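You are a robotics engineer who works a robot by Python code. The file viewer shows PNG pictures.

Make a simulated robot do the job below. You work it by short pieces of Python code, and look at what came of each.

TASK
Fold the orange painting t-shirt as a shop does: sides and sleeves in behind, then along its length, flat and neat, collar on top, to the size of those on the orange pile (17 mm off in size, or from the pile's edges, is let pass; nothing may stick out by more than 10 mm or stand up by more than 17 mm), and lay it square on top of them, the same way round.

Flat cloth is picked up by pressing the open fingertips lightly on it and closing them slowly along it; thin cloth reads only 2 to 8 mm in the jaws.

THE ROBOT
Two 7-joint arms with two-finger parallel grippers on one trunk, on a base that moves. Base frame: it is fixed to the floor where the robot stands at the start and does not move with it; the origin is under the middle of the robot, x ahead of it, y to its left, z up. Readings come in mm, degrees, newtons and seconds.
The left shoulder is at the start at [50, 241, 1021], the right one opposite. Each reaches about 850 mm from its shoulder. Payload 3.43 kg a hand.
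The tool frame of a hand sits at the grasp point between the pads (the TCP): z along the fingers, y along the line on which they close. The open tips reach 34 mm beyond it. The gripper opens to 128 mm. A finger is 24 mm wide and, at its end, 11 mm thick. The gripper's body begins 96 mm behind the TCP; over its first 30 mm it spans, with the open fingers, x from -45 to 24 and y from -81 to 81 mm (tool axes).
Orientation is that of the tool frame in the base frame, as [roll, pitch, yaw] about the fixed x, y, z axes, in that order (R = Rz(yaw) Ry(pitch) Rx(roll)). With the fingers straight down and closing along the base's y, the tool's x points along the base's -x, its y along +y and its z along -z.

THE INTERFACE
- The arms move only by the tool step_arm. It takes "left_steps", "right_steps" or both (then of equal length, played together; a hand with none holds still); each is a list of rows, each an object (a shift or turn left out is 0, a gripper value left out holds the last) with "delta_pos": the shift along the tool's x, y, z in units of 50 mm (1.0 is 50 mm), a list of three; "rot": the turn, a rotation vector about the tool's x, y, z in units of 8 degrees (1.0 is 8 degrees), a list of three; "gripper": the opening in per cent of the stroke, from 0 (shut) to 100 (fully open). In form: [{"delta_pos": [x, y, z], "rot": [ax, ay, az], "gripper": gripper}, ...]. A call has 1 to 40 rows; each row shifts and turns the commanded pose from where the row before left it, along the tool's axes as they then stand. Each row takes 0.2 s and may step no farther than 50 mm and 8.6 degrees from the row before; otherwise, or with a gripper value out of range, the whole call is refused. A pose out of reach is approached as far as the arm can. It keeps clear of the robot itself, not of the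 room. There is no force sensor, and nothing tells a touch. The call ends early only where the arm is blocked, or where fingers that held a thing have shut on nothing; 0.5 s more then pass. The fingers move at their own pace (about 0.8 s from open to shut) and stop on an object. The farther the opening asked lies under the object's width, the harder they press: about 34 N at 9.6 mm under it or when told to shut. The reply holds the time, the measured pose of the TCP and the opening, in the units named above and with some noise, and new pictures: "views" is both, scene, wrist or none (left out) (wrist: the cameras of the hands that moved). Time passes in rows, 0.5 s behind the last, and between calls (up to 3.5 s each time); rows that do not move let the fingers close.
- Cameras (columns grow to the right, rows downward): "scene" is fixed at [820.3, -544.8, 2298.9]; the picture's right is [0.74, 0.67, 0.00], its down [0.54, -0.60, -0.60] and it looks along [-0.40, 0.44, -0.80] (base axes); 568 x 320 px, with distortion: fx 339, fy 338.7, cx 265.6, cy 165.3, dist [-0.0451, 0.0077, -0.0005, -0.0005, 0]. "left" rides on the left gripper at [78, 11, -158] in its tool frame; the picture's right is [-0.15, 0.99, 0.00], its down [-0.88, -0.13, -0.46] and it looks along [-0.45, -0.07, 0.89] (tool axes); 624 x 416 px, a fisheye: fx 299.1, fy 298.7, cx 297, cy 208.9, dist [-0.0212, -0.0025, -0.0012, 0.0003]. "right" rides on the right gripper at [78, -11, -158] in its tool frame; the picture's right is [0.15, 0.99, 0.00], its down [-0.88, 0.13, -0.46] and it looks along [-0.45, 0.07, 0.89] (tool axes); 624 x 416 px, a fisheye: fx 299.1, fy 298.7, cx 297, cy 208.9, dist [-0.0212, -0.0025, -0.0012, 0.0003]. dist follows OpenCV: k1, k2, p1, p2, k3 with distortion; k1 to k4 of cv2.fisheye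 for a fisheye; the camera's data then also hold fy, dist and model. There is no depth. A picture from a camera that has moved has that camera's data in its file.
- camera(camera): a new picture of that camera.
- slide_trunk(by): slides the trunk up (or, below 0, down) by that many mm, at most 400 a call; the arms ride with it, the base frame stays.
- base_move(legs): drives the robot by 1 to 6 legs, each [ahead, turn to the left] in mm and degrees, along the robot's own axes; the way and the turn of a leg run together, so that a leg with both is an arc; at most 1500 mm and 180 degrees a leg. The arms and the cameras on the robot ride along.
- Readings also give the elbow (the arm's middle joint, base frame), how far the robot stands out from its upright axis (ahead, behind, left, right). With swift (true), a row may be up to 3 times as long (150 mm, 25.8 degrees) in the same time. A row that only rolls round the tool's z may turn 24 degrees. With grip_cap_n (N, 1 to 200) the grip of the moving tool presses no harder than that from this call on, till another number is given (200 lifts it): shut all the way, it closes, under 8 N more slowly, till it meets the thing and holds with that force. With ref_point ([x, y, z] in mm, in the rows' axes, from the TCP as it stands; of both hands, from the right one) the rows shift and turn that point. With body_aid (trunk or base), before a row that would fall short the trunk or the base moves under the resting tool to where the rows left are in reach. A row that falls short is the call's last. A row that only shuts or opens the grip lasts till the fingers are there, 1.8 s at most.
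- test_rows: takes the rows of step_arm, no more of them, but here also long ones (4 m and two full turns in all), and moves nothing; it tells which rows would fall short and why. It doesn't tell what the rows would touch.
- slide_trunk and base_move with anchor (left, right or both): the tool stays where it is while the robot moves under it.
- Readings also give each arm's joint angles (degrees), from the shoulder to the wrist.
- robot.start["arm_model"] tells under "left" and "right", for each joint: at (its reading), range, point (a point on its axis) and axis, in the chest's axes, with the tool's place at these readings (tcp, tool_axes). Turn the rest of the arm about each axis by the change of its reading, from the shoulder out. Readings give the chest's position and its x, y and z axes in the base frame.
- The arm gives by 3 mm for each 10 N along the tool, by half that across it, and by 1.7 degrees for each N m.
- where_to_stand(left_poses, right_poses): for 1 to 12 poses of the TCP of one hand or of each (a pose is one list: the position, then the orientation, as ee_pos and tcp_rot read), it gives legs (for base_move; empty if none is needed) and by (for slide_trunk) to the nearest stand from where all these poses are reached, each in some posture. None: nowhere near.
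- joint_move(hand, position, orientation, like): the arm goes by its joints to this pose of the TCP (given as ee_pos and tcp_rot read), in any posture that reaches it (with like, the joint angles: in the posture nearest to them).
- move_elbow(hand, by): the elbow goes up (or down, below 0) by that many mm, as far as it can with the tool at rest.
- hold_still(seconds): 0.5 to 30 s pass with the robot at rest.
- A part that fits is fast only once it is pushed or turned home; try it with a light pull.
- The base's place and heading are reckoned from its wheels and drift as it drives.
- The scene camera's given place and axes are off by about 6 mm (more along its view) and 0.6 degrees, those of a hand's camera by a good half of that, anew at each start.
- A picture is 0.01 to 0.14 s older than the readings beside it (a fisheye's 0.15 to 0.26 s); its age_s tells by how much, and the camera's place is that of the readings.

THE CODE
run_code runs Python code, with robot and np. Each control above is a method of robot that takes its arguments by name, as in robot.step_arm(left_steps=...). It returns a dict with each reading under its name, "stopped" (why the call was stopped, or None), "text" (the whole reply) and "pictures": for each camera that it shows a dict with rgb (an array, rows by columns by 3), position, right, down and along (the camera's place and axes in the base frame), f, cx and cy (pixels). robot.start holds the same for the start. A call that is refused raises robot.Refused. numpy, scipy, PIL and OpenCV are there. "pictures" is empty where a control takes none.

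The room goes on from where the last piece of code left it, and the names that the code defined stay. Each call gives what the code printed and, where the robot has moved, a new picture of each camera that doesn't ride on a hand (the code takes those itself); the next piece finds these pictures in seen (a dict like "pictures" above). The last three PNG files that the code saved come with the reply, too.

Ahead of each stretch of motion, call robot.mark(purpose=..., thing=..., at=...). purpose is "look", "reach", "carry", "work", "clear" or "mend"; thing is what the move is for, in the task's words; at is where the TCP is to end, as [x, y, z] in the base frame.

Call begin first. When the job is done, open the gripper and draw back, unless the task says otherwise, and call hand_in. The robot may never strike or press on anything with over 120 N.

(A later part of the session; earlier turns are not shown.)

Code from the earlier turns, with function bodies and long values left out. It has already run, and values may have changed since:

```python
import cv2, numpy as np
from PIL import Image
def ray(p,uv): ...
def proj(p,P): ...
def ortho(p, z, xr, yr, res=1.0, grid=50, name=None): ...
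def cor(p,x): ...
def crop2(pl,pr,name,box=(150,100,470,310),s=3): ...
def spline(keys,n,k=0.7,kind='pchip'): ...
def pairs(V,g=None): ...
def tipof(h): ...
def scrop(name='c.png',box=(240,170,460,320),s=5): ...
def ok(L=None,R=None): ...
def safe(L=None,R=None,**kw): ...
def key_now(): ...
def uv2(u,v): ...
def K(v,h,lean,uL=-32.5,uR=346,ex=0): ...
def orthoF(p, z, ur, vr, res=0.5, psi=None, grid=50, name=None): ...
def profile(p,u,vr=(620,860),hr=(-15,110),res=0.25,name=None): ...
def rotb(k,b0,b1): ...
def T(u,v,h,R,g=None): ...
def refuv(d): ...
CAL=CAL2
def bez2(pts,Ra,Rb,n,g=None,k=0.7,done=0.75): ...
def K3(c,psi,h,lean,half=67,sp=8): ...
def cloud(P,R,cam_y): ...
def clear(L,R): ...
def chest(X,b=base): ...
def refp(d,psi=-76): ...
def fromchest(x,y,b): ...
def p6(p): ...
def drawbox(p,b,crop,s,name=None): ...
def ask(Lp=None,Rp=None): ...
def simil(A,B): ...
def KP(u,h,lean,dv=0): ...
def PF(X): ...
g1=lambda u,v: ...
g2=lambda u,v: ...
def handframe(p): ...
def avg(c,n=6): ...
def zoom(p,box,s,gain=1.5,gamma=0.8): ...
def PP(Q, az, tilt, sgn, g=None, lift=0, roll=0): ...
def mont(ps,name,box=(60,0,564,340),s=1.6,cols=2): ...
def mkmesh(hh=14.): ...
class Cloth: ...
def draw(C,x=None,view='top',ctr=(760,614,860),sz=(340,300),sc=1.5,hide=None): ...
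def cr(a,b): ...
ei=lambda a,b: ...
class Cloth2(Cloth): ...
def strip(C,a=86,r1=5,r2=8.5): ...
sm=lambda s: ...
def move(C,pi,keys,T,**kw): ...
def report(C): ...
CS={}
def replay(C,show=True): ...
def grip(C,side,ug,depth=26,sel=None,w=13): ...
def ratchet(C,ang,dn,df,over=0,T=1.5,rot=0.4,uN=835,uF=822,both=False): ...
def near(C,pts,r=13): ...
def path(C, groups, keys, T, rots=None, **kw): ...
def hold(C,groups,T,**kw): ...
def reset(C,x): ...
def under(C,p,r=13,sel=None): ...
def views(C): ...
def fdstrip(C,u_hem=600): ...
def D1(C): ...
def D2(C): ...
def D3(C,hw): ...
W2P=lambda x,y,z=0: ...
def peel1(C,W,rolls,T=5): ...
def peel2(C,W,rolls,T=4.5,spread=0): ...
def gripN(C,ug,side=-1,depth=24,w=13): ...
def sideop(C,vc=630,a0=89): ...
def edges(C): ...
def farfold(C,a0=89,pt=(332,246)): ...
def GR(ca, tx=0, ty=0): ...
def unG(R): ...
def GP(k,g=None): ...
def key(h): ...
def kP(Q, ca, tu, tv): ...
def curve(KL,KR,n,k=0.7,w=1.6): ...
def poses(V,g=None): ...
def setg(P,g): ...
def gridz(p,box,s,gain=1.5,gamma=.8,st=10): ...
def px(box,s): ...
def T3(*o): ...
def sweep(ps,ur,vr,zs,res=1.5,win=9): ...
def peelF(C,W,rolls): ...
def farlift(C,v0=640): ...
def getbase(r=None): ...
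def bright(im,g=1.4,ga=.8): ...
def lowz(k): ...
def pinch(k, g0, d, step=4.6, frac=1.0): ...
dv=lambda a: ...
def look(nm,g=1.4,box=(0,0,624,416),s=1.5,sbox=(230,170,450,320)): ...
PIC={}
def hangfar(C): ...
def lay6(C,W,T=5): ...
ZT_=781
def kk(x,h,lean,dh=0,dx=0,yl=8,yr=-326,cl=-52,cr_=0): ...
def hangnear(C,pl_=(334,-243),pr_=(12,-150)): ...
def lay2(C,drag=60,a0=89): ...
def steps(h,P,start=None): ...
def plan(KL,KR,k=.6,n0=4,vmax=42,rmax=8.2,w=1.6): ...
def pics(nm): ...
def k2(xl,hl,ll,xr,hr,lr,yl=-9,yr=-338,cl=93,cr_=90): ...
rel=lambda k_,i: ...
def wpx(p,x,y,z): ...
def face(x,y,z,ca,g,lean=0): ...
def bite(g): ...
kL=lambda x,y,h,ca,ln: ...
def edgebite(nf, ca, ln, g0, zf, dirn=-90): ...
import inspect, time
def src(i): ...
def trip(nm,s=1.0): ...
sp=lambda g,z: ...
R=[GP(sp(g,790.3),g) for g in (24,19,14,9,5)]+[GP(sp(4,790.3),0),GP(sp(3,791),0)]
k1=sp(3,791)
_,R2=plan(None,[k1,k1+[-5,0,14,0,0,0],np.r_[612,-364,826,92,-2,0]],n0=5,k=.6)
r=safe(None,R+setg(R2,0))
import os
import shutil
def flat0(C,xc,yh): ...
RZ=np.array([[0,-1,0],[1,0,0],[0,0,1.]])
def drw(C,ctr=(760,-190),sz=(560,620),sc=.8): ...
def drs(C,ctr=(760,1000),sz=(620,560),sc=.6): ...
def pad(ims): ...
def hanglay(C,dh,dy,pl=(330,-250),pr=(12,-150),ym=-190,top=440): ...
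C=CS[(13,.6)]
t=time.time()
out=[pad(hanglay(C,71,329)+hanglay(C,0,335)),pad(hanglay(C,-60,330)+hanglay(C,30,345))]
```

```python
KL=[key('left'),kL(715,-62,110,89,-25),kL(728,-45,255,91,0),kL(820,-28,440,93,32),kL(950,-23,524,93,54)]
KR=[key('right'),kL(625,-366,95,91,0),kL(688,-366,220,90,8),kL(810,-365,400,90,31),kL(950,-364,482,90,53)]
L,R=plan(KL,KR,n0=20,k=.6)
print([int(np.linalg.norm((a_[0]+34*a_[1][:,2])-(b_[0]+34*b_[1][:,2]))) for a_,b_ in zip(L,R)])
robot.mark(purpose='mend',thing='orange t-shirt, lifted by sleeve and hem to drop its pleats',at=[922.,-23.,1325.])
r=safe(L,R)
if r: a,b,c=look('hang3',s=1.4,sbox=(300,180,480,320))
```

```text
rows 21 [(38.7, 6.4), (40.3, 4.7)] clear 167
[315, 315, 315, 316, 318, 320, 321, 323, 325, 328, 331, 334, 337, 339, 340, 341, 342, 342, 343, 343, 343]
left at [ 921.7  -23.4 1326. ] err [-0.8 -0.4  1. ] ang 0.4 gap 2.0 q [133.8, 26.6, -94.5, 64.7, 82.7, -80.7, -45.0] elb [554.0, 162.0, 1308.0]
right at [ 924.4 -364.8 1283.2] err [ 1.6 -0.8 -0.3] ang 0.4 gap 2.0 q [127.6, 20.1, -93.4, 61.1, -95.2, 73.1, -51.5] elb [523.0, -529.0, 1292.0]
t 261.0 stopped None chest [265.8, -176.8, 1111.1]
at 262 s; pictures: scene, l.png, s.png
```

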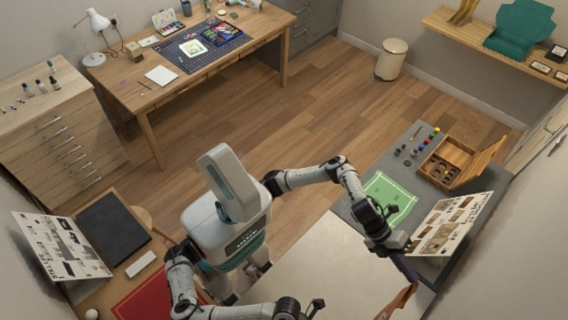

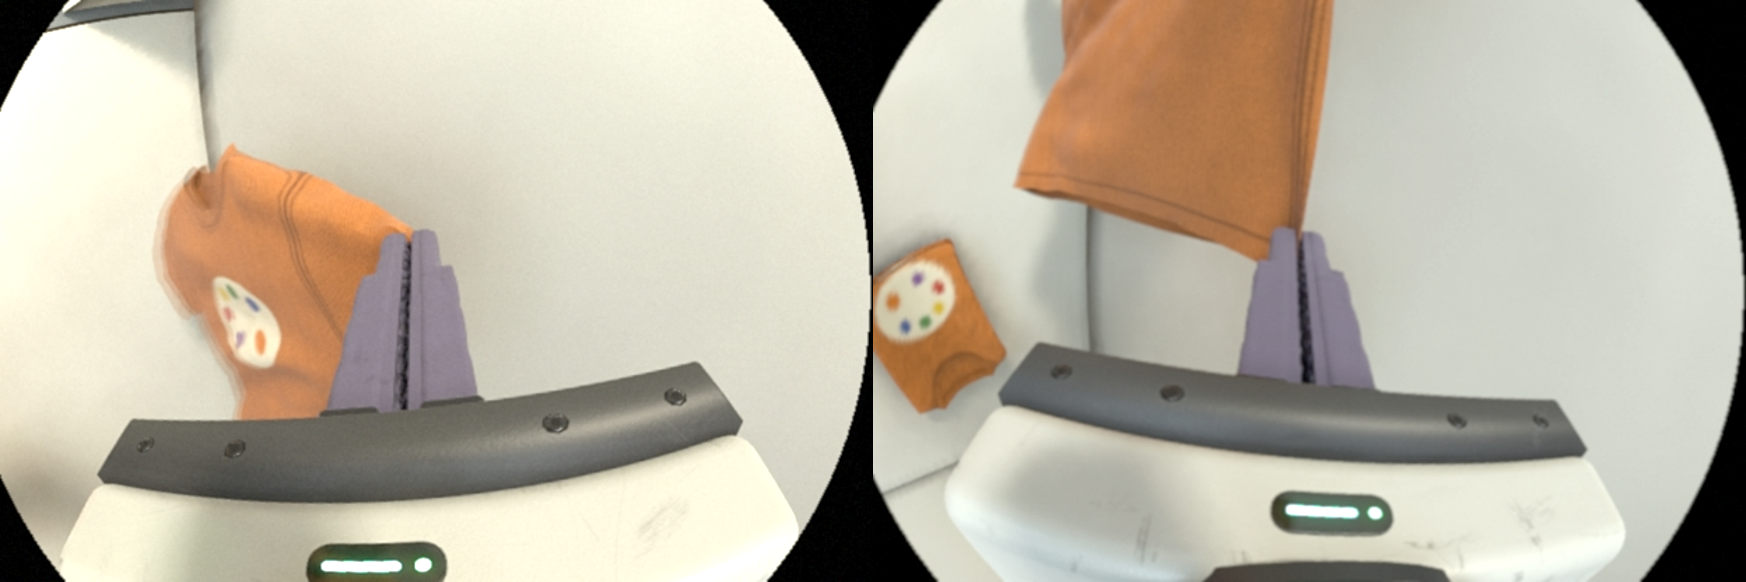

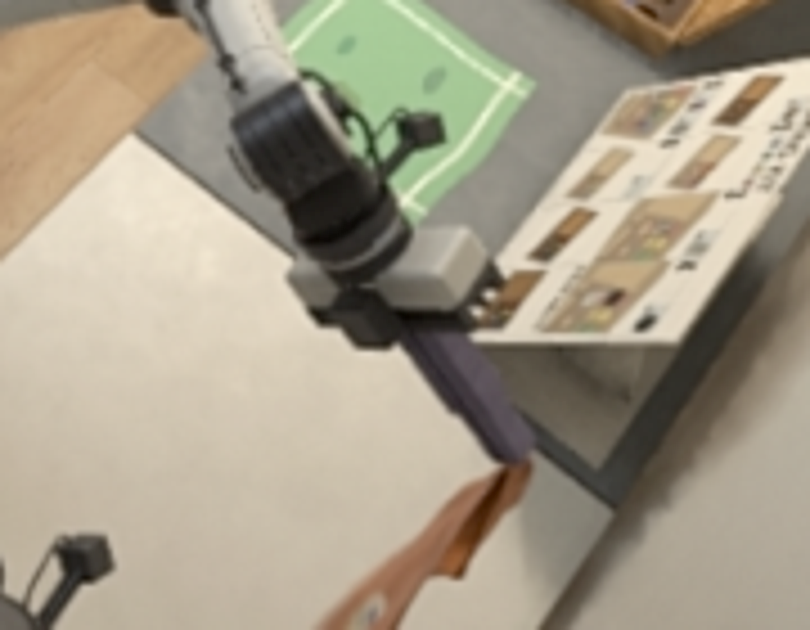

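```python
a,b,c=pics('hang3')
def orthoX(p,x,yr,zr,res=1.):
    Y,Z=np.meshgrid(np.arange(yr[1],yr[0],-res),np.arange(zr[1],zr[0],-res))
    uv=proj(p,np.c_[np.full(Y.size,x),Y.ravel(),Z.ravel()]).astype(np.float32)
    im=np.ascontiguousarray(cv2.remap(p['rgb'],uv[:,0].reshape(Y.shape),uv[:,1].reshape(Y.shape),cv2.INTER_CUBIC))
    for z in range(800,zr[1],100): cv2.line(im,(0,int((zr[1]-z)/res)),(12,int((zr[1]-z)/res)),(0,0,255),1); cv2.putText(im,str(z),(14,int((zr[1]-z)/res)+4),0,.4,(0,0,255),1)
    for y in range(-500,yr[1],100): cv2.putText(im,str(y),(int((yr[1]-y)/res)-10,12),0,.4,(0,0,255),1)
    return im
Image.fromarray(np.hstack([bright(orthoX(p_,950,(-500,180),(760,1340),1.),1.4) for p_ in (a,b)])).save('o.png')
Image.fromarray(np.hstack([zoom(a,(80,70,330,310),3.4,1.4),zoom(b,(70,0,350,240),3.4,1.5)])).save('l.png')
```

```text
at 264 s; pictures: o.png, l.png
```

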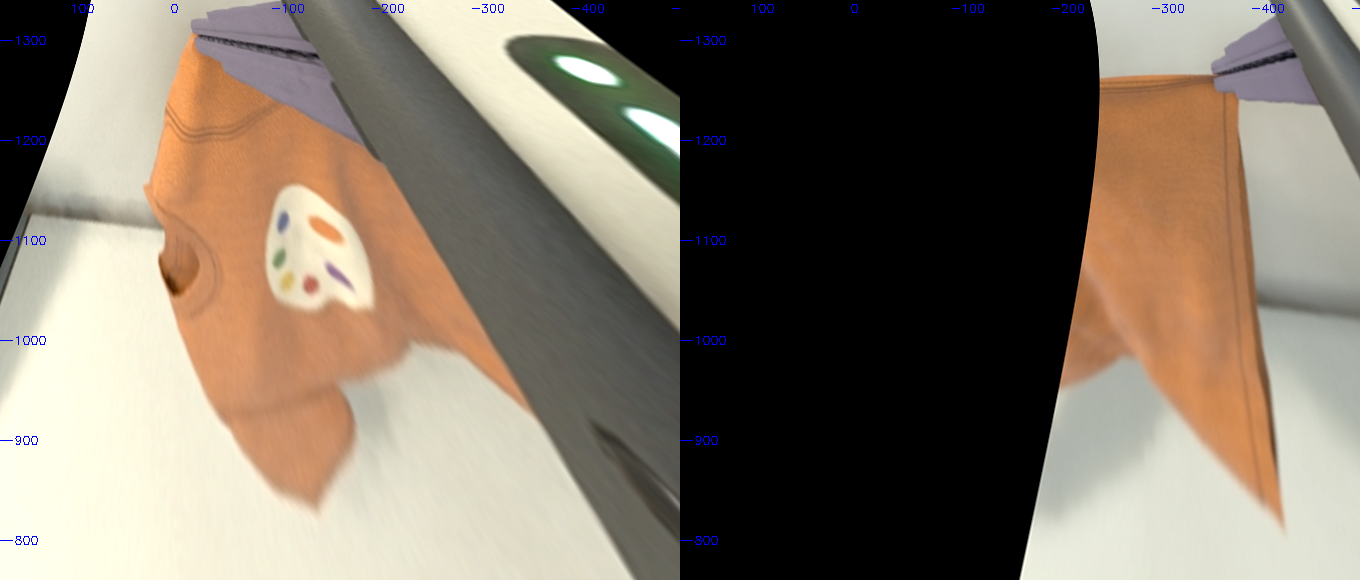

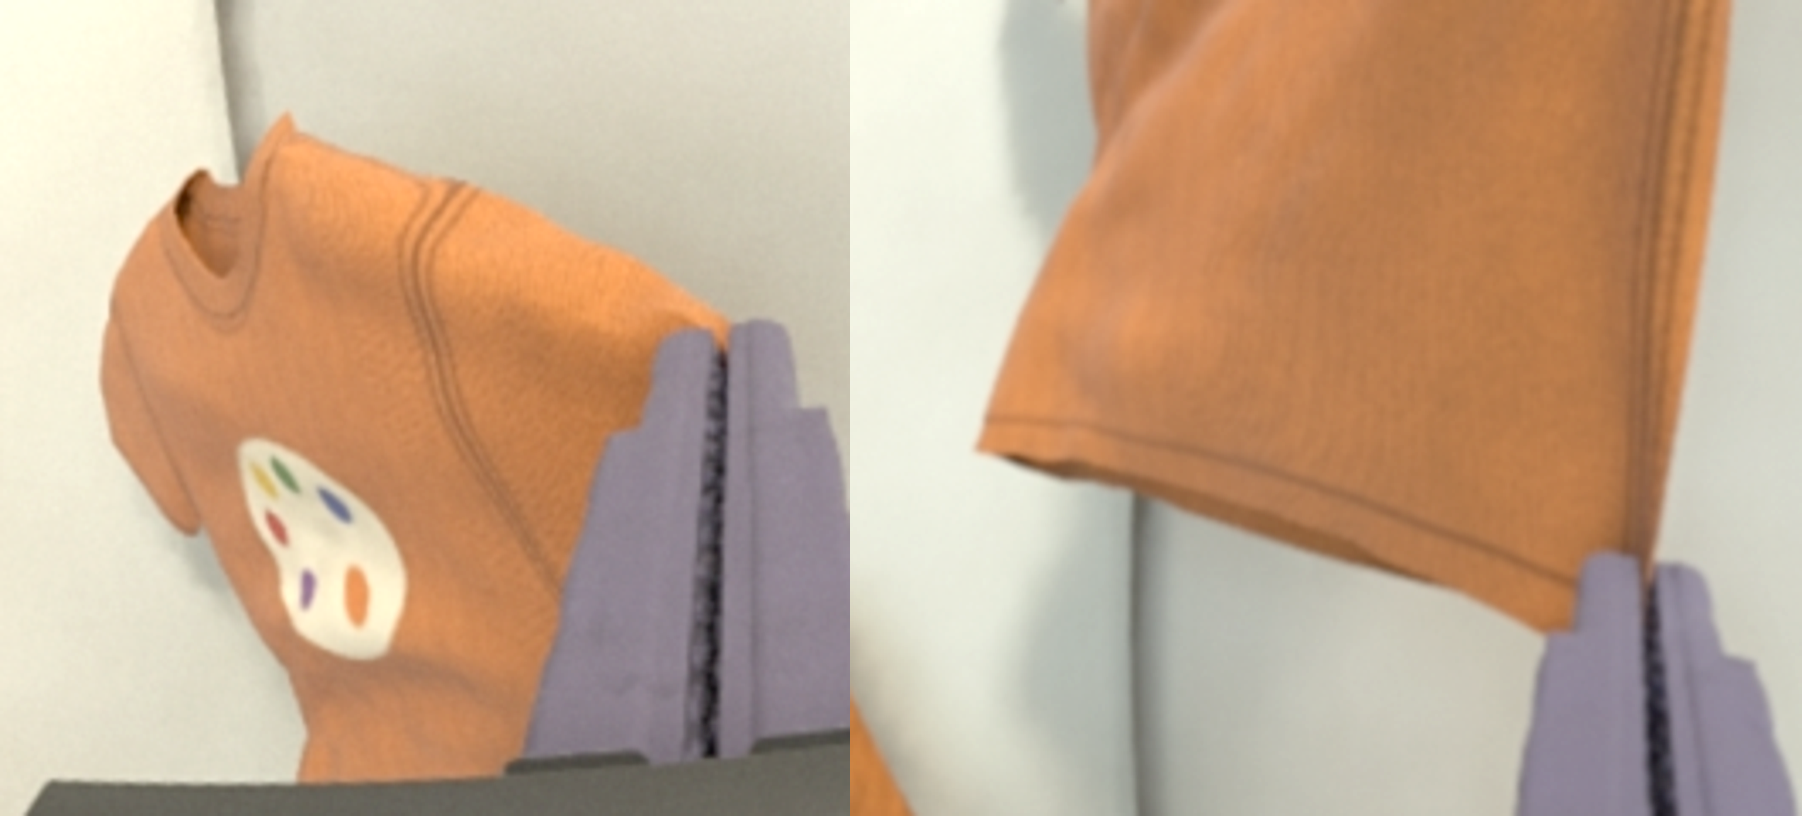

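```python
def onsph(p,uv,c0,rad):
    d=ray(p,uv)[0]; o=p['position']-c0; B=o@d; t=-B+np.sqrt(B*B-(o@o-rad*rad)); return p['position']+t*d
gR=key('right')[:3]; gL=key('left')[:3]
uv=(70+(978-850)/3.4,448/3.4)
for rad in (290,305,320,335): print(rad,onsph(b,uv,gR,rad))
print(b['position'],a['position'])
for nm,px,rad in (('near collar tip',(288,115),232),('far collar tip',(205,170),328),('far shoulder',(112,300),400),('far sleeve tip',(110,445),512),('far low tip',(193,533),465),('near shoulder',(455,182),135)):
    print(nm,onsph(a,(80+px[0]/3.4,70+px[1]/3.4),gL,rad))
a2,b2,c2=PIC['hang2']; Image.fromarray(gridz(b2,(70,0,350,240),3.4,1.5,.8,20)).save('l.png')
```

```text
290 [ 905.3 -383.8  977.2]
305 [ 909.8 -387.7  961.6]
320 [ 914.3 -391.4  946.2]
335 [ 918.8 -395.2  930.9]
[ 790.2 -287.4 1370.4] [ 804.3   53.9 1424.5]
near collar tip [ 988.8   31.1 1082.7]
far collar tip [994.3  11.2 981.8]
far shoulder [956.4 -43.6 905.6]
far sleeve tip [ 954.1 -146.   808. ]
far low tip [ 968.  -197.   874.2]
near shoulder [ 988.5    4.2 1178.5]
at 264 s; pictures: l.png
```

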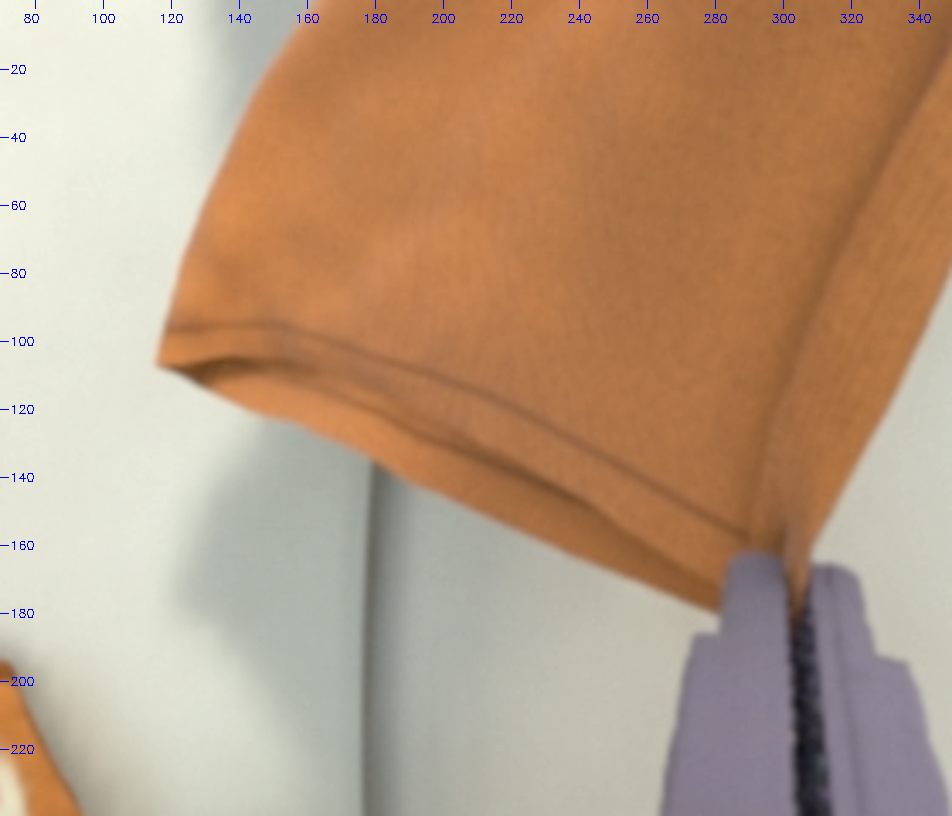

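```python
def hangS(C,xh=950):
    U=C.U; pl=np.array([333,-252.]); pr=np.array([12,-147.]); g=near(C,[pl,pr],13)
    ang=np.arctan2(42,341)-np.arctan2(105,321); c_,s_=np.cos(ang),np.sin(ang)
    q=np.c_[U[:,0]-pr[0],-(U[:,1]-pr[1])]; q=q@np.array([[c_,s_],[-s_,c_]])
    x=np.c_[np.full(C.N,xh*1.),-364+q[:,0],1263+q[:,1]]
    dep=np.clip((1263-x[:,2])/310,0,1); x[:,0]+=-40*dep*np.exp(-(U[:,0]/70)**2)+45*np.exp(-((U[:,0]-450)/50)**2)
    C.box=None; C.zt=781.; reset(C,x); c0=[C.x[i].mean(0) for i in g]
    path(C,g,[[(xh,-23,1305)],[(xh,-364,1263)]],.3,rots=[(0,-53,0)],air=10); hold(C,g,1.8,air=8); C.g=g; C.s_h=C.state()
    ih=near(C,[(0,167)],3)[0]; ic=near(C,[(451,54)],3)[0]; it=near(C,[(338,261)],3)[0]
    print(C.x[ih].round(),C.x[ic].round(),C.x[it].round())
for k_ in ((9,.5),(11,.8),(13,.6)):
    C=CS[k_]; C.mu,C.mug=.8,.3; hangS(C)
Image.fromarray(pad([im for k_ in ((9,.5),(11,.8),(13,.6)) for im in (draw(CS[k_],view='end',ctr=(950,-190,1040),sz=(560,620),sc=.7),drs(CS[k_],(950,1040),(300,620),.7))])).save('s.png')
```

```text
[[ 943. -434.  944.]] [[935.  22. 974.]] [[ 955. -120.  787.]]
[[ 945. -435.  944.]] [[937.  24. 973.]] [[ 955. -120.  787.]]
[[ 947. -435.  944.]] [[941.  25. 973.]] [[ 955. -120.  787.]]
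at 264 s; pictures: s.png
```

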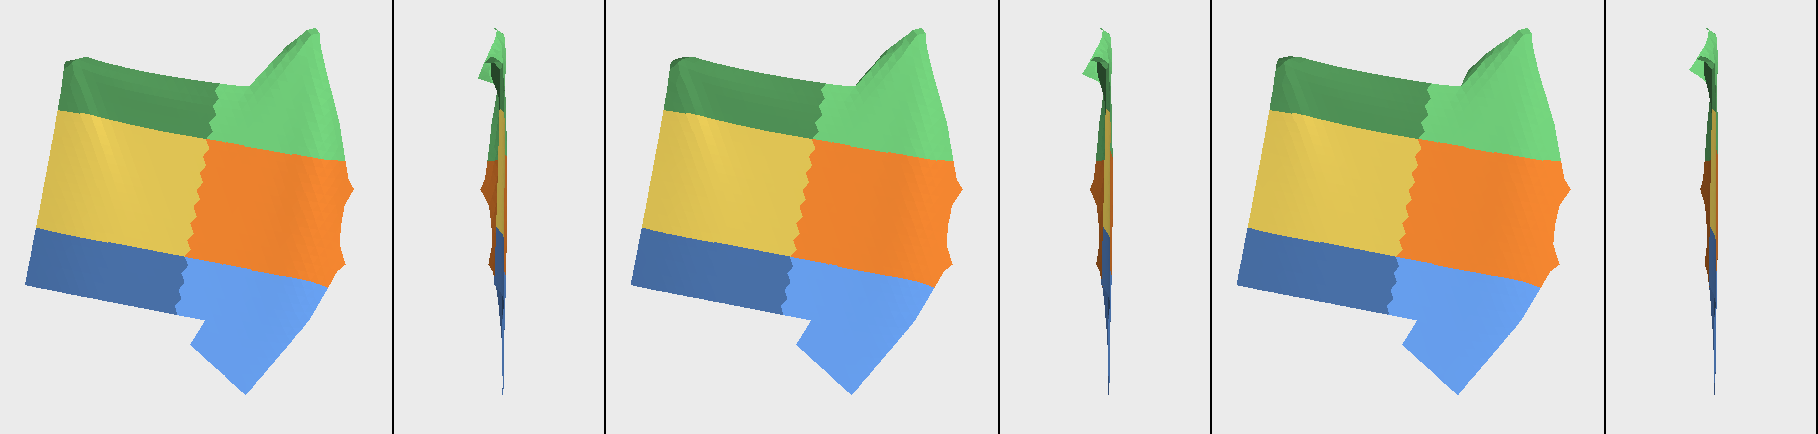

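```python
def k3(xl,hl,ll,xr,hr,lr,yl=-23,yr=-364,cl=93,cr_=90): return kL(xl,yl,hl,cl,ll),kL(xr,yr,hr,cr_,lr)
ks=[k3(990,520,57,990,478,56),k3(1008,508,58,1008,466,57),k3(968,490,54,968,448,53),k3(905,430,44,908,388,43),k3(858,385,35,866,340,35)]
L,R=plan([key('left')]+[k_[0] for k_ in ks],[key('right')]+[k_[1] for k_ in ks],n0=15,k=.5)
robot.mark(purpose='mend',thing='orange t-shirt, spread face down on the table',at=[560.,-30.,960.])
r=safe(L,R)
if r:
    a,b,c=pics('lay4')
    Image.fromarray(np.hstack([zoom(a,(60,40,420,340),2.6,1.4),zoom(b,(60,0,420,300),2.6,1.5)])).save('l.png')
```

```text
rows 15 [(24.8, 2.5), (24.8, 2.6)] clear 182
left at [ 837.3  -23.4 1194.1] err [-1.2 -0.4  0.2] ang 0.3 gap 1.4 q [130.1, 37.0, -95.2, 88.4, 92.6, -90.3, -32.0] elb [550.0, 212.0, 1278.0]
right at [ 847.6 -365.1 1148.7] err [ 1.1 -1.1 -0.2] ang 0.2 gap 2.0 q [122.5, 30.0, -94.9, 83.8, -89.5, 81.5, -40.3] elb [518.0, -579.0, 1260.0]
t 267.1 stopped None chest [265.9, -176.7, 1111.9]
at 268 s; pictures: scene, l.png
```

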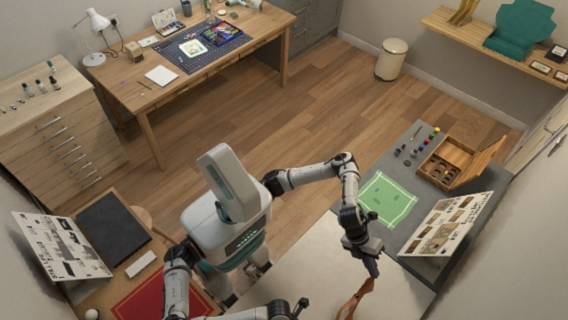

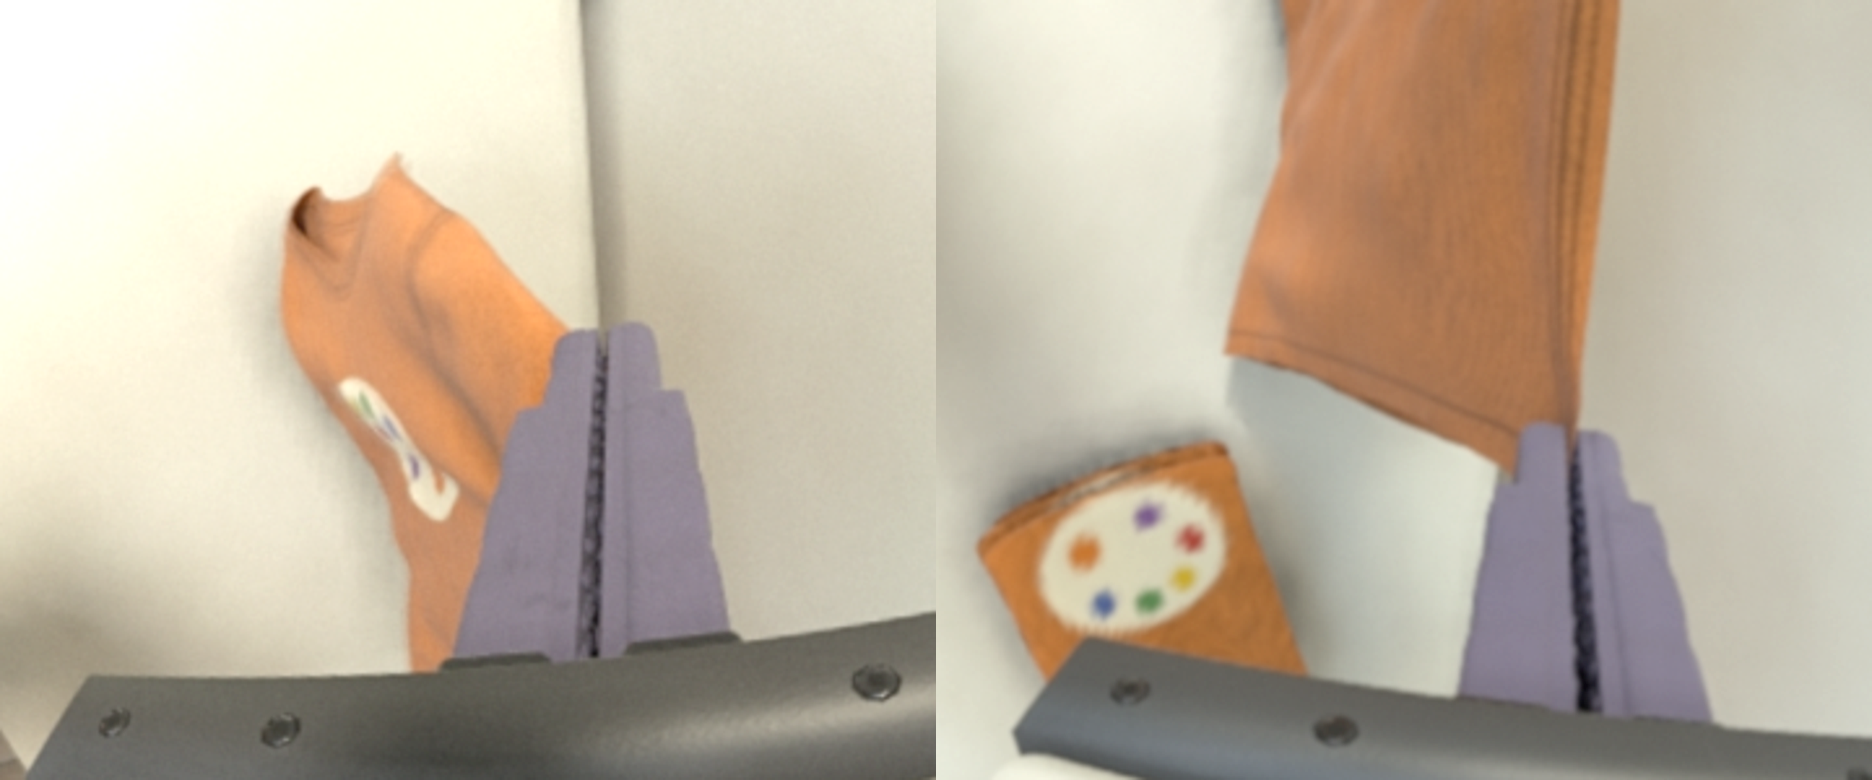

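```python
a,b,c=pics('lay4')
gR=key('right')[:3]; gL=key('left')[:3]
Image.fromarray(np.hstack([gridz(a,(230,130,350,260),6,1.6,.8,20),gridz(b,(130,60,260,190),6,1.5,.8,20)])).save('l.png')
uv=(60+(1227-936)/2.6,352/2.6)
for rad in (290,305,320,335): print(rad,onsph(b,uv,gR,rad))
Image.fromarray(zoom(c,(320,230,420,320),9,1.3)).save('s.png')
```

```text
290 [ 835.6 -406.4  835.7]
305 [ 838.6 -410.5  820.8]
320 [ 841.6 -414.6  806. ]
335 [ 844.6 -418.7  791.2]
at 269 s; pictures: l.png, s.png
```

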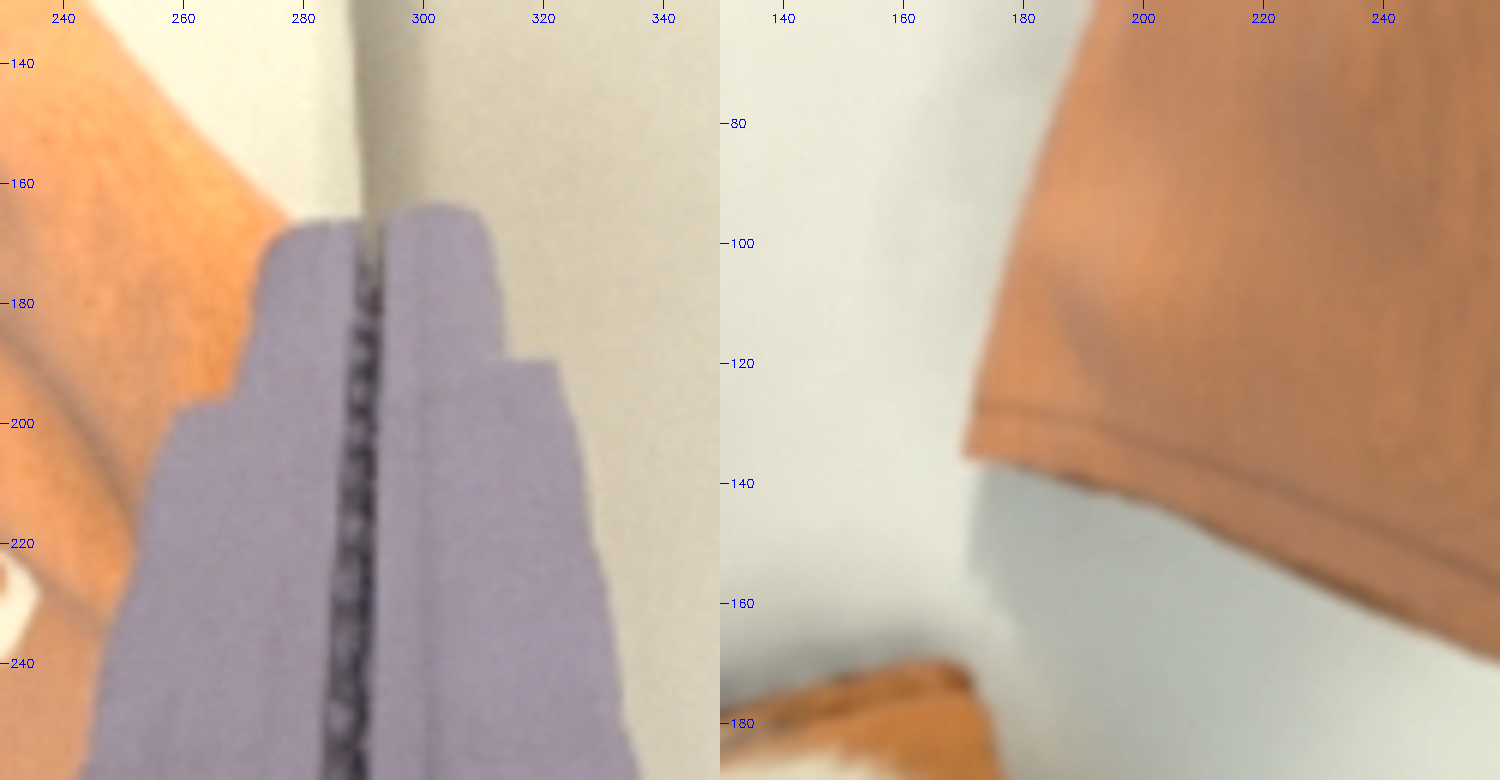

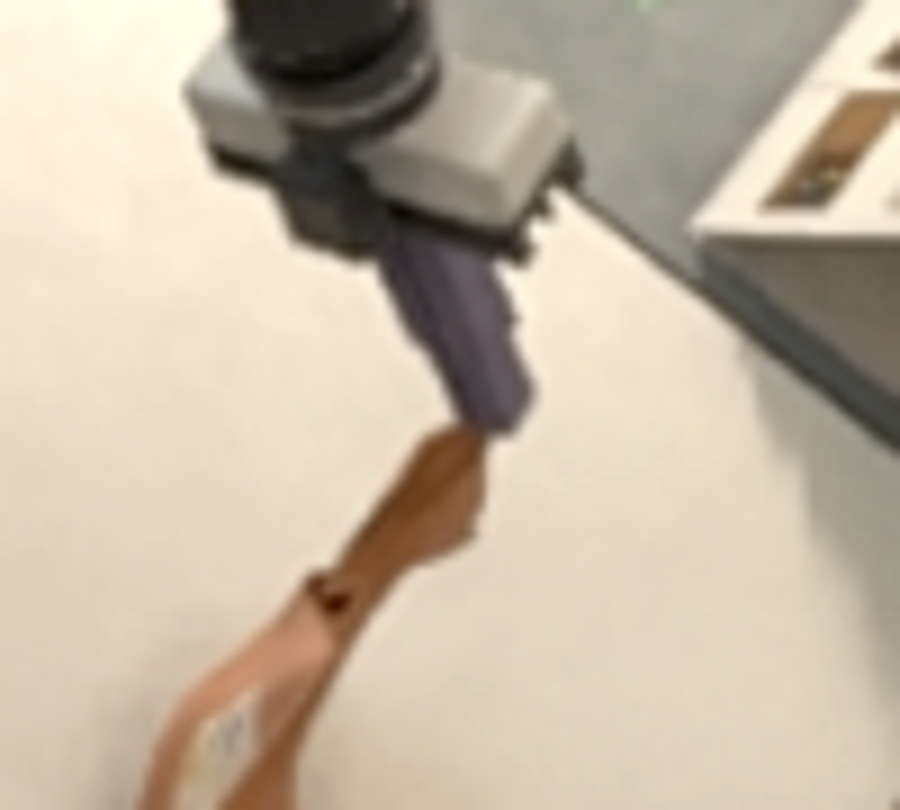

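```python
XR=[(820,331,31),(775,310,26),(738,278,21),(704,244,16),(671,210,11),(639,176,6),(610,143,1),(587,113,-4),(571,89,-8),(562,73,-10),(558,66,-11)]
XL=[(838,370,32),(806,344,27),(773,313,22),(740,281,17),(707,249,12),(675,218,7),(645,189,2),(620,165,-3),(601,149,-7),(589,140,-10),(584,136,-11)]
yl=np.linspace(-25,-36,len(XL))
L=[GP(kL(x,y,h,93,l)) for (x,h,l),y in zip(XL,yl)]; R=[GP(kL(x,-364,h,90,l)) for x,h,l in XR]
print(steps('left',L),steps('right',R))
r=safe(L,R)
if r:
    a,b,c=pics('lay5')
    Image.fromarray(np.hstack([zoom(a,(0,0,624,416),1.5,1.3),zoom(b,(0,0,624,416),1.5,1.4)])).save('l.png')
    Image.fromarray(bright(np.hstack([ortho(p_,784,(480,1020),(-480,140),0.95,50) for p_ in (a,b,c)]),1.25)).save('o.png')
```

```text
(43.4, 5.0) (46.7, 5.0)
left at [589.7 -36.  950.4] err [-0.8  0.   0. ] ang 0.1 gap 1.4 q [113.8, 47.4, -102.1, 124.1, 117.4, -87.9, -8.2] elb [561.0, 255.0, 1198.0]
right at [ 565.3 -364.8  880.8] err [ 0.8 -0.8  0.4] ang 0.3 gap 2.0 q [105.3, 44.0, -106.7, 124.5, -73.8, 82.1, -18.2] elb [506.0, -642.0, 1168.0]
t 271.2 stopped None chest [265.9, -176.8, 1111.2]
at 272 s; pictures: scene, l.png, o.png
```

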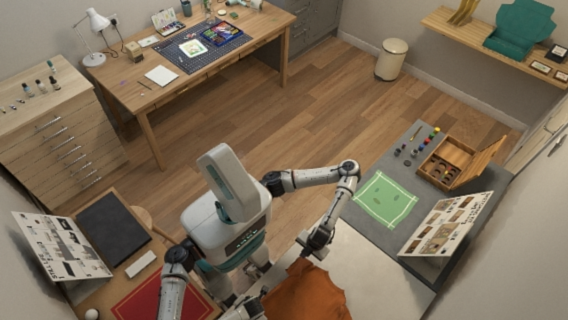

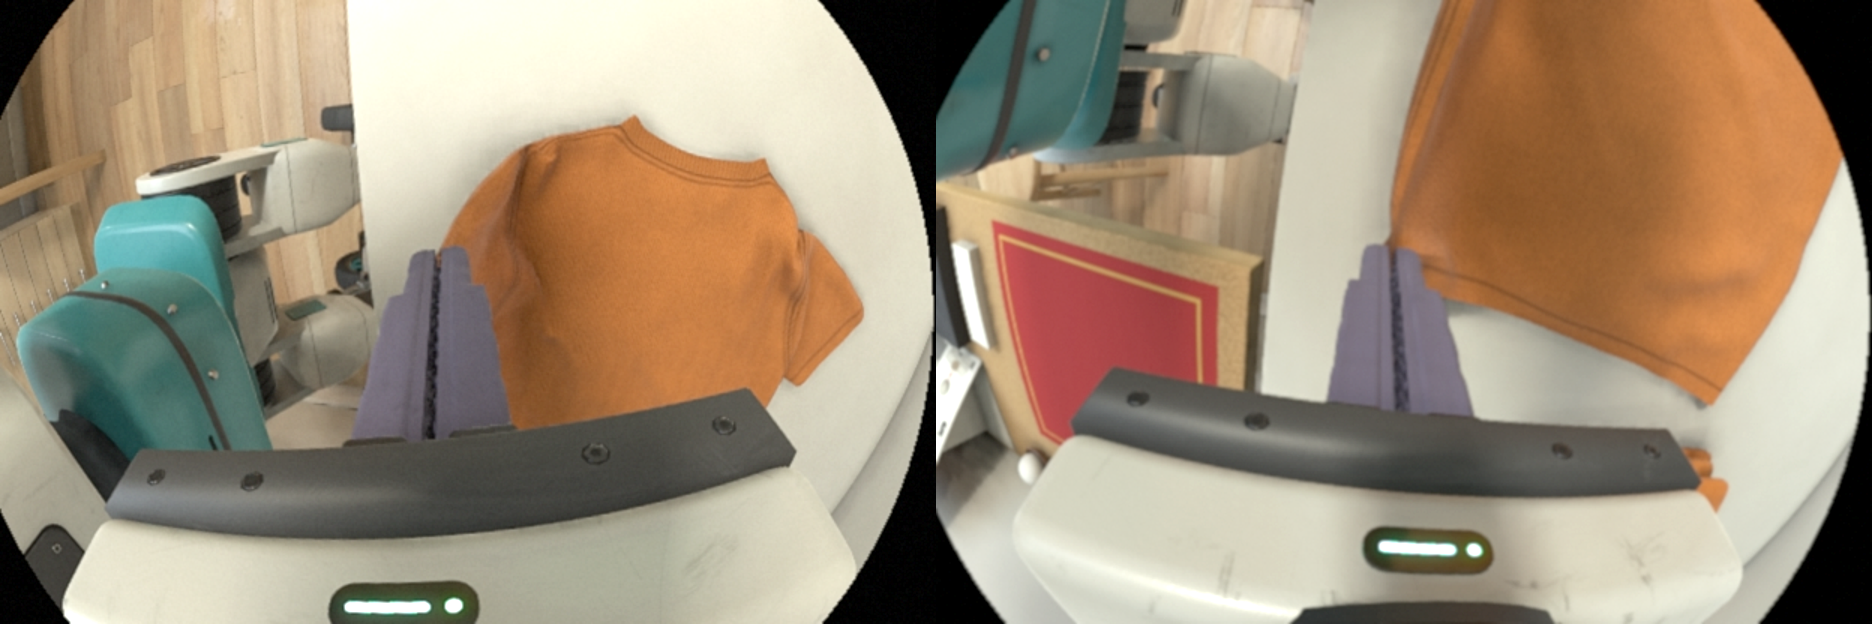

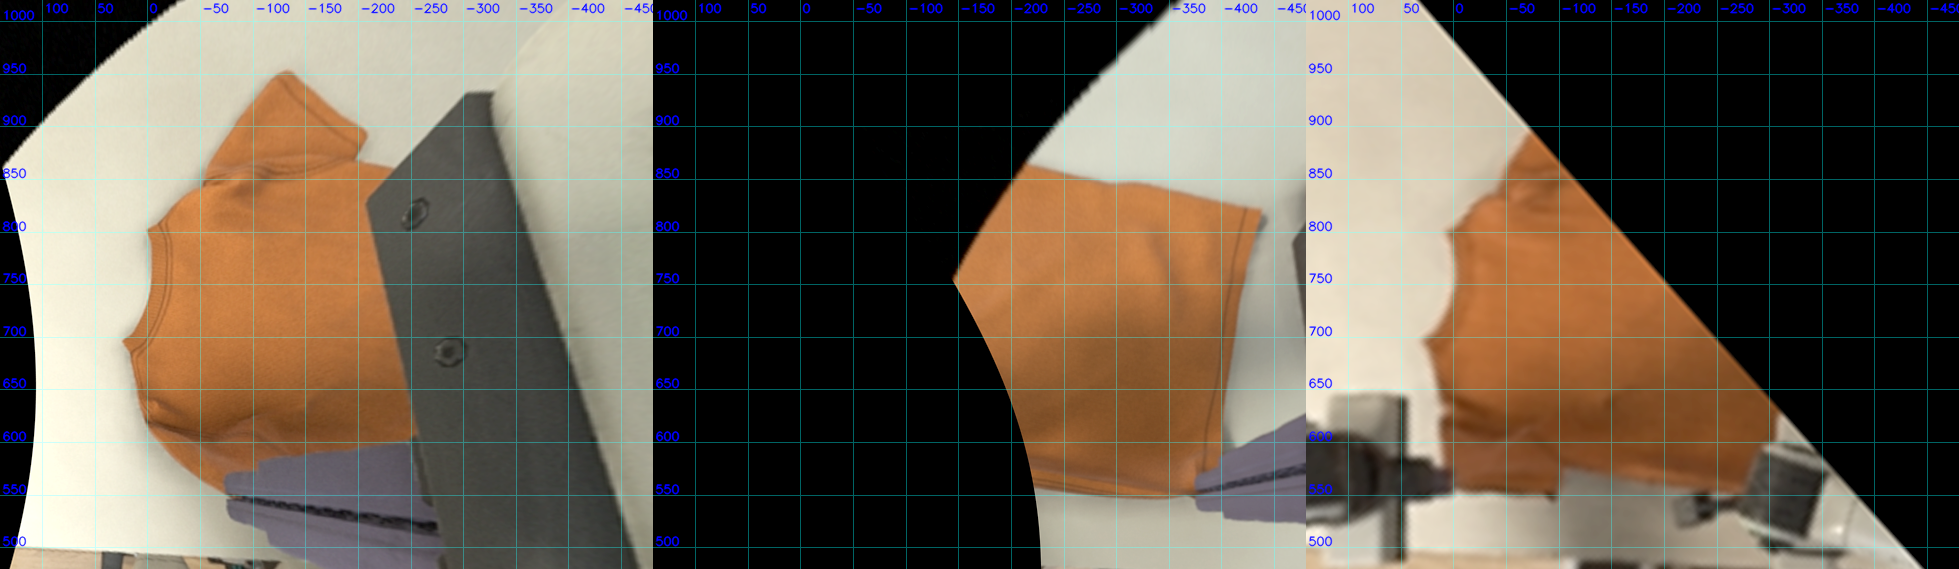

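```python
a,b,c=pics('lay5')
Image.fromarray(bright(np.hstack([ortho(a,785,(540,980),(-260,60),0.45,25),ortho(b,785,(540,980),(-470,-150),0.45,25)]),1.3)).save('o.png')
Image.fromarray(bright(ortho(c,785,(540,980),(-330,60),0.45,25),1.2)).save('s.png')
```

```text
at 272 s; pictures: o.png, s.png
```

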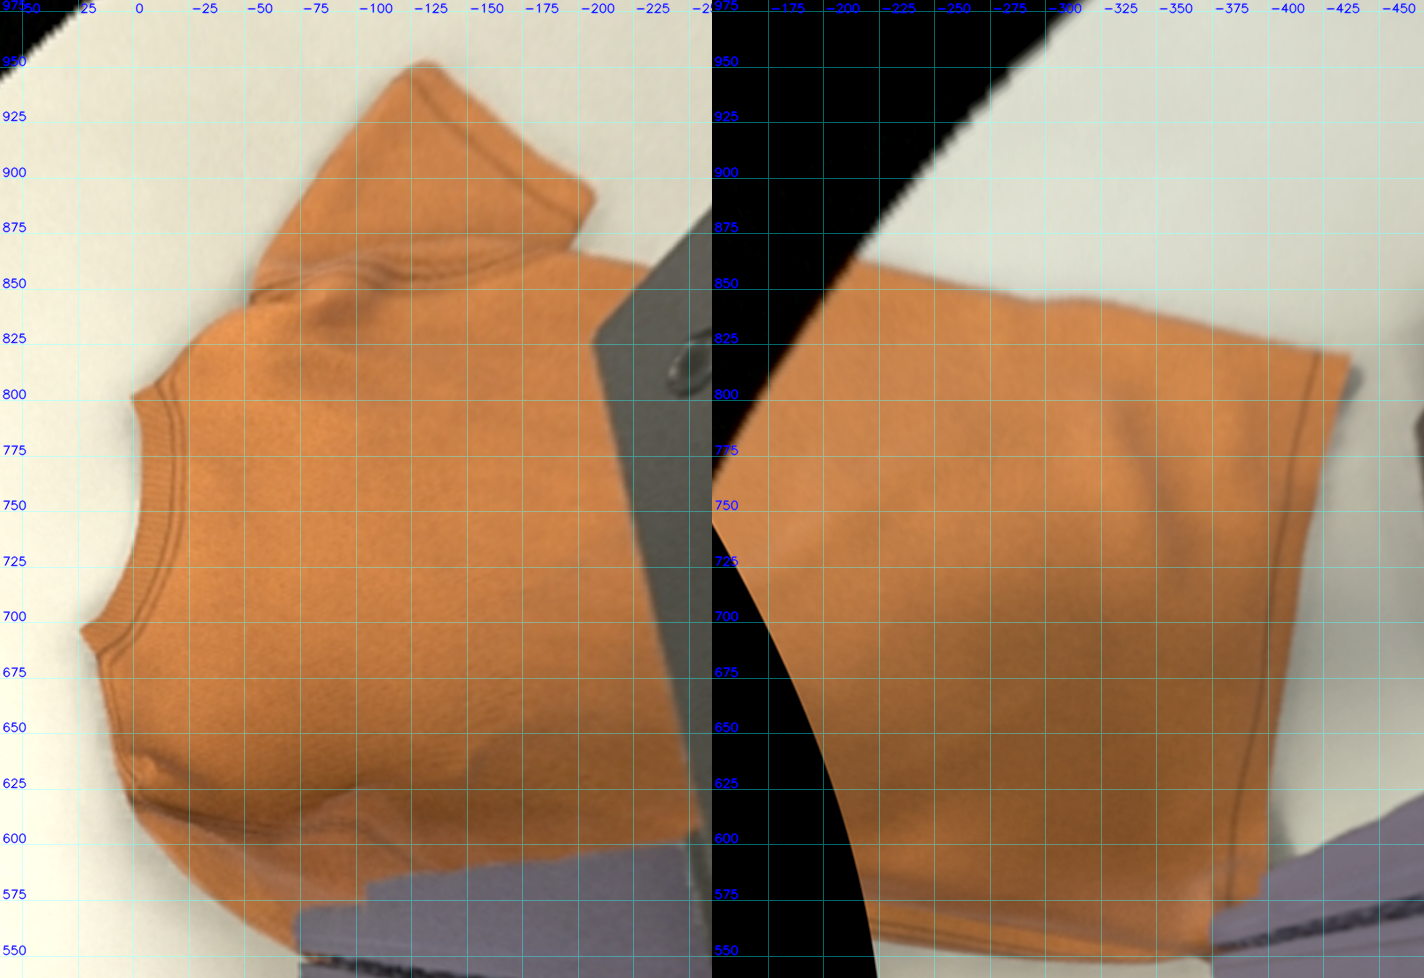

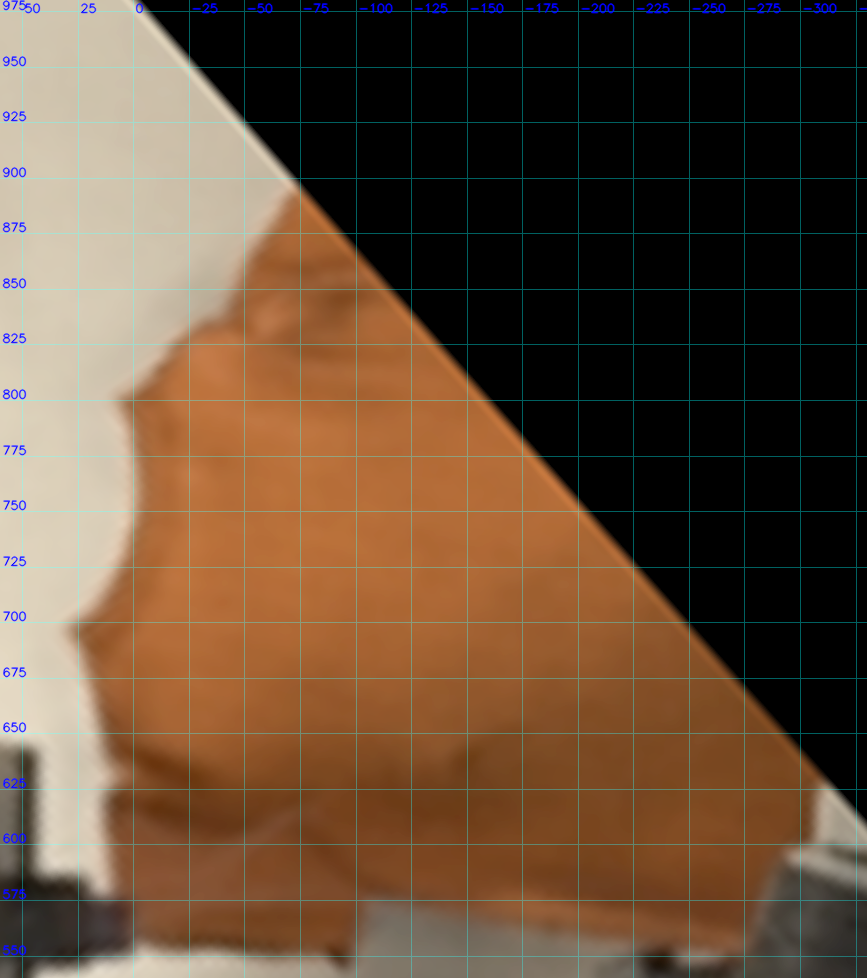

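```python
SO=np.array([656.,-405.]); SA=12.4
def sf(e,s):
    a_=np.radians(SA); return SO+e*np.array([np.sin(a_),np.cos(a_)])+s*np.array([np.cos(a_),-np.sin(a_)])
def fs(x,y):
    a_=np.radians(SA); d=np.array([x,y])-SO; return np.round([d@[np.sin(a_),np.cos(a_)],d@[np.cos(a_),-np.sin(a_)]],1)
def kS(e,s,h,ln=0,dca=0,le=0):
    a_=np.radians(SA); t_=ln*np.array([np.cos(a_),-np.sin(a_)])+le*np.array([np.sin(a_),np.cos(a_)])
    return np.r_[sf(e,s),ZT_+h,90-SA+dca,t_]
def orthoS(p,z,er,sr,res=.5,grid=25):
    E,S_=np.meshgrid(np.arange(er[1],er[0],-res),np.arange(sr[1],sr[0],-res)); a_=np.radians(SA)
    X=SO[0]+E*np.sin(a_)+S_*np.cos(a_); Y=SO[1]+E*np.cos(a_)-S_*np.sin(a_)
    uv=proj(p,np.c_[X.ravel(),Y.ravel(),np.full(X.size,z)]).astype(np.float32)
    im=np.ascontiguousarray(cv2.remap(p['rgb'],uv[:,0].reshape(E.shape),uv[:,1].reshape(E.shape),cv2.INTER_CUBIC)); ov=im.copy()
    ss=range(int(np.ceil(sr[0]/grid)*grid),int(sr[1]),grid); es=range(int(np.ceil(er[0]/grid)*grid),int(er[1]),grid)
    for s in ss: r_=int(round((sr[1]-s)/res)); cv2.line(ov,(0,r_),(im.shape[1],r_),(0,255,255),1)
    for e in es: c_=int(round((er[1]-e)/res)); cv2.line(ov,(c_,0),(c_,im.shape[0]),(0,255,255),1)
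    im=cv2.addWeighted(im,.78,ov,.22,0)
    for s in ss: cv2.putText(im,str(s),(2,int((sr[1]-s)/res)-2),0,.4,(0,0,255),1,cv2.LINE_AA)
    for e in es: cv2.putText(im,str(e),(int((er[1]-e)/res)+2,12),0,.4,(0,0,255),1,cv2.LINE_AA)
    return im
KL=[key('left'),kS(339,-92,141,-19,10),kS(333,-35,124,-26,6),kS(330,15,88,-31,3),kS(328,42,50,-34,1),kS(327,51,27,-36,0)]
KR=[key('right'),kS(14,-94,63,-19,9),kS(10,-82,55,-27,6),kS(8,-70,43,-34,3),kS(7,-62,33,-39,1),kS(7,-59,26,-42,0)]
L,R=plan(KL,KR,n0=13,k=.6)
robot.mark(purpose='work',thing='near side and sleeve of the orange t-shirt, folded in',at=[800.,-100.,830.])
r=safe(L,R)
if r:
    a,b,c=pics('nf5')
    Image.fromarray(np.hstack([zoom(a,(100,0,560,330),2,1.3),zoom(b,(140,0,600,330),2,1.5)])).save('l.png')
    Image.fromarray(bright(np.hstack([orthoS(a,790,(180,460),(-140,120)),orthoS(b,790,(-30,230),(-140,120)),orthoS(c,790,(60,460),(-140,120))]),1.3)).save('o.png')
```

```text
rows 13 [(28.0, 3.4), (9.1, 3.6)] clear 169
left hand would fall short: row 12, 13 (row 12: joint 6 at its end (1 is at the shoulder); short by 12.0 mm and 1.0 degrees; no clear posture reaches the last pose from here; it does with the base 100.0 mm ahead and 0.0 to the left; it does with the tool turned by [12.0, -24.0, -12.0] degrees about the base axes; with body_aid the robot looks for a place from which the rows are in reach)
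NOT RUN
at 272 s; pictures: scene
```

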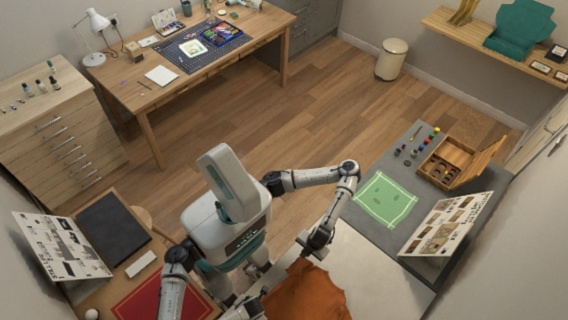

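```python
KL=[key('left'),kS(339,-92,141,-17,10),kS(333,-35,124,-21,6),kS(330,15,88,-23,3),kS(328,42,50,-23,1),kS(327,51,27,-23,0)]
L,R=plan(KL,KR,n0=13,k=.6)
r=safe(L,R)
if r:
    a,b,c=pics('nf5')
    Image.fromarray(np.hstack([zoom(a,(100,0,560,330),2,1.3),zoom(b,(140,0,600,330),2,1.5)])).save('l.png')
    Image.fromarray(bright(np.hstack([orthoS(a,790,(180,460),(-140,120)),orthoS(b,790,(-30,230),(-140,120)),orthoS(c,790,(60,460),(-140,120))]),1.3)).save('o.png')
```

```text
rows 13 [(27.2, 2.5), (9.0, 3.6)] clear 165
left at [788.3 -99.9 840. ] err [-0.7 -0.5  0.7] ang 0.3 gap 1.4 q [90.7, 9.4, -105.4, 48.1, 112.1, -99.4, -60.0] elb [647.0, 64.0, 1110.0]
right at [ 623.1 -390.9  832.2] err [ 1.  -0.5 -0.1] ang 0.3 gap 2.0 q [89.4, 33.0, -108.6, 79.7, -54.0, 98.1, -39.8] elb [551.0, -597.0, 1102.0]
t 274.7 stopped None chest [265.9, -176.7, 1111.2]
at 275 s; pictures: scene, l.png, o.png
```

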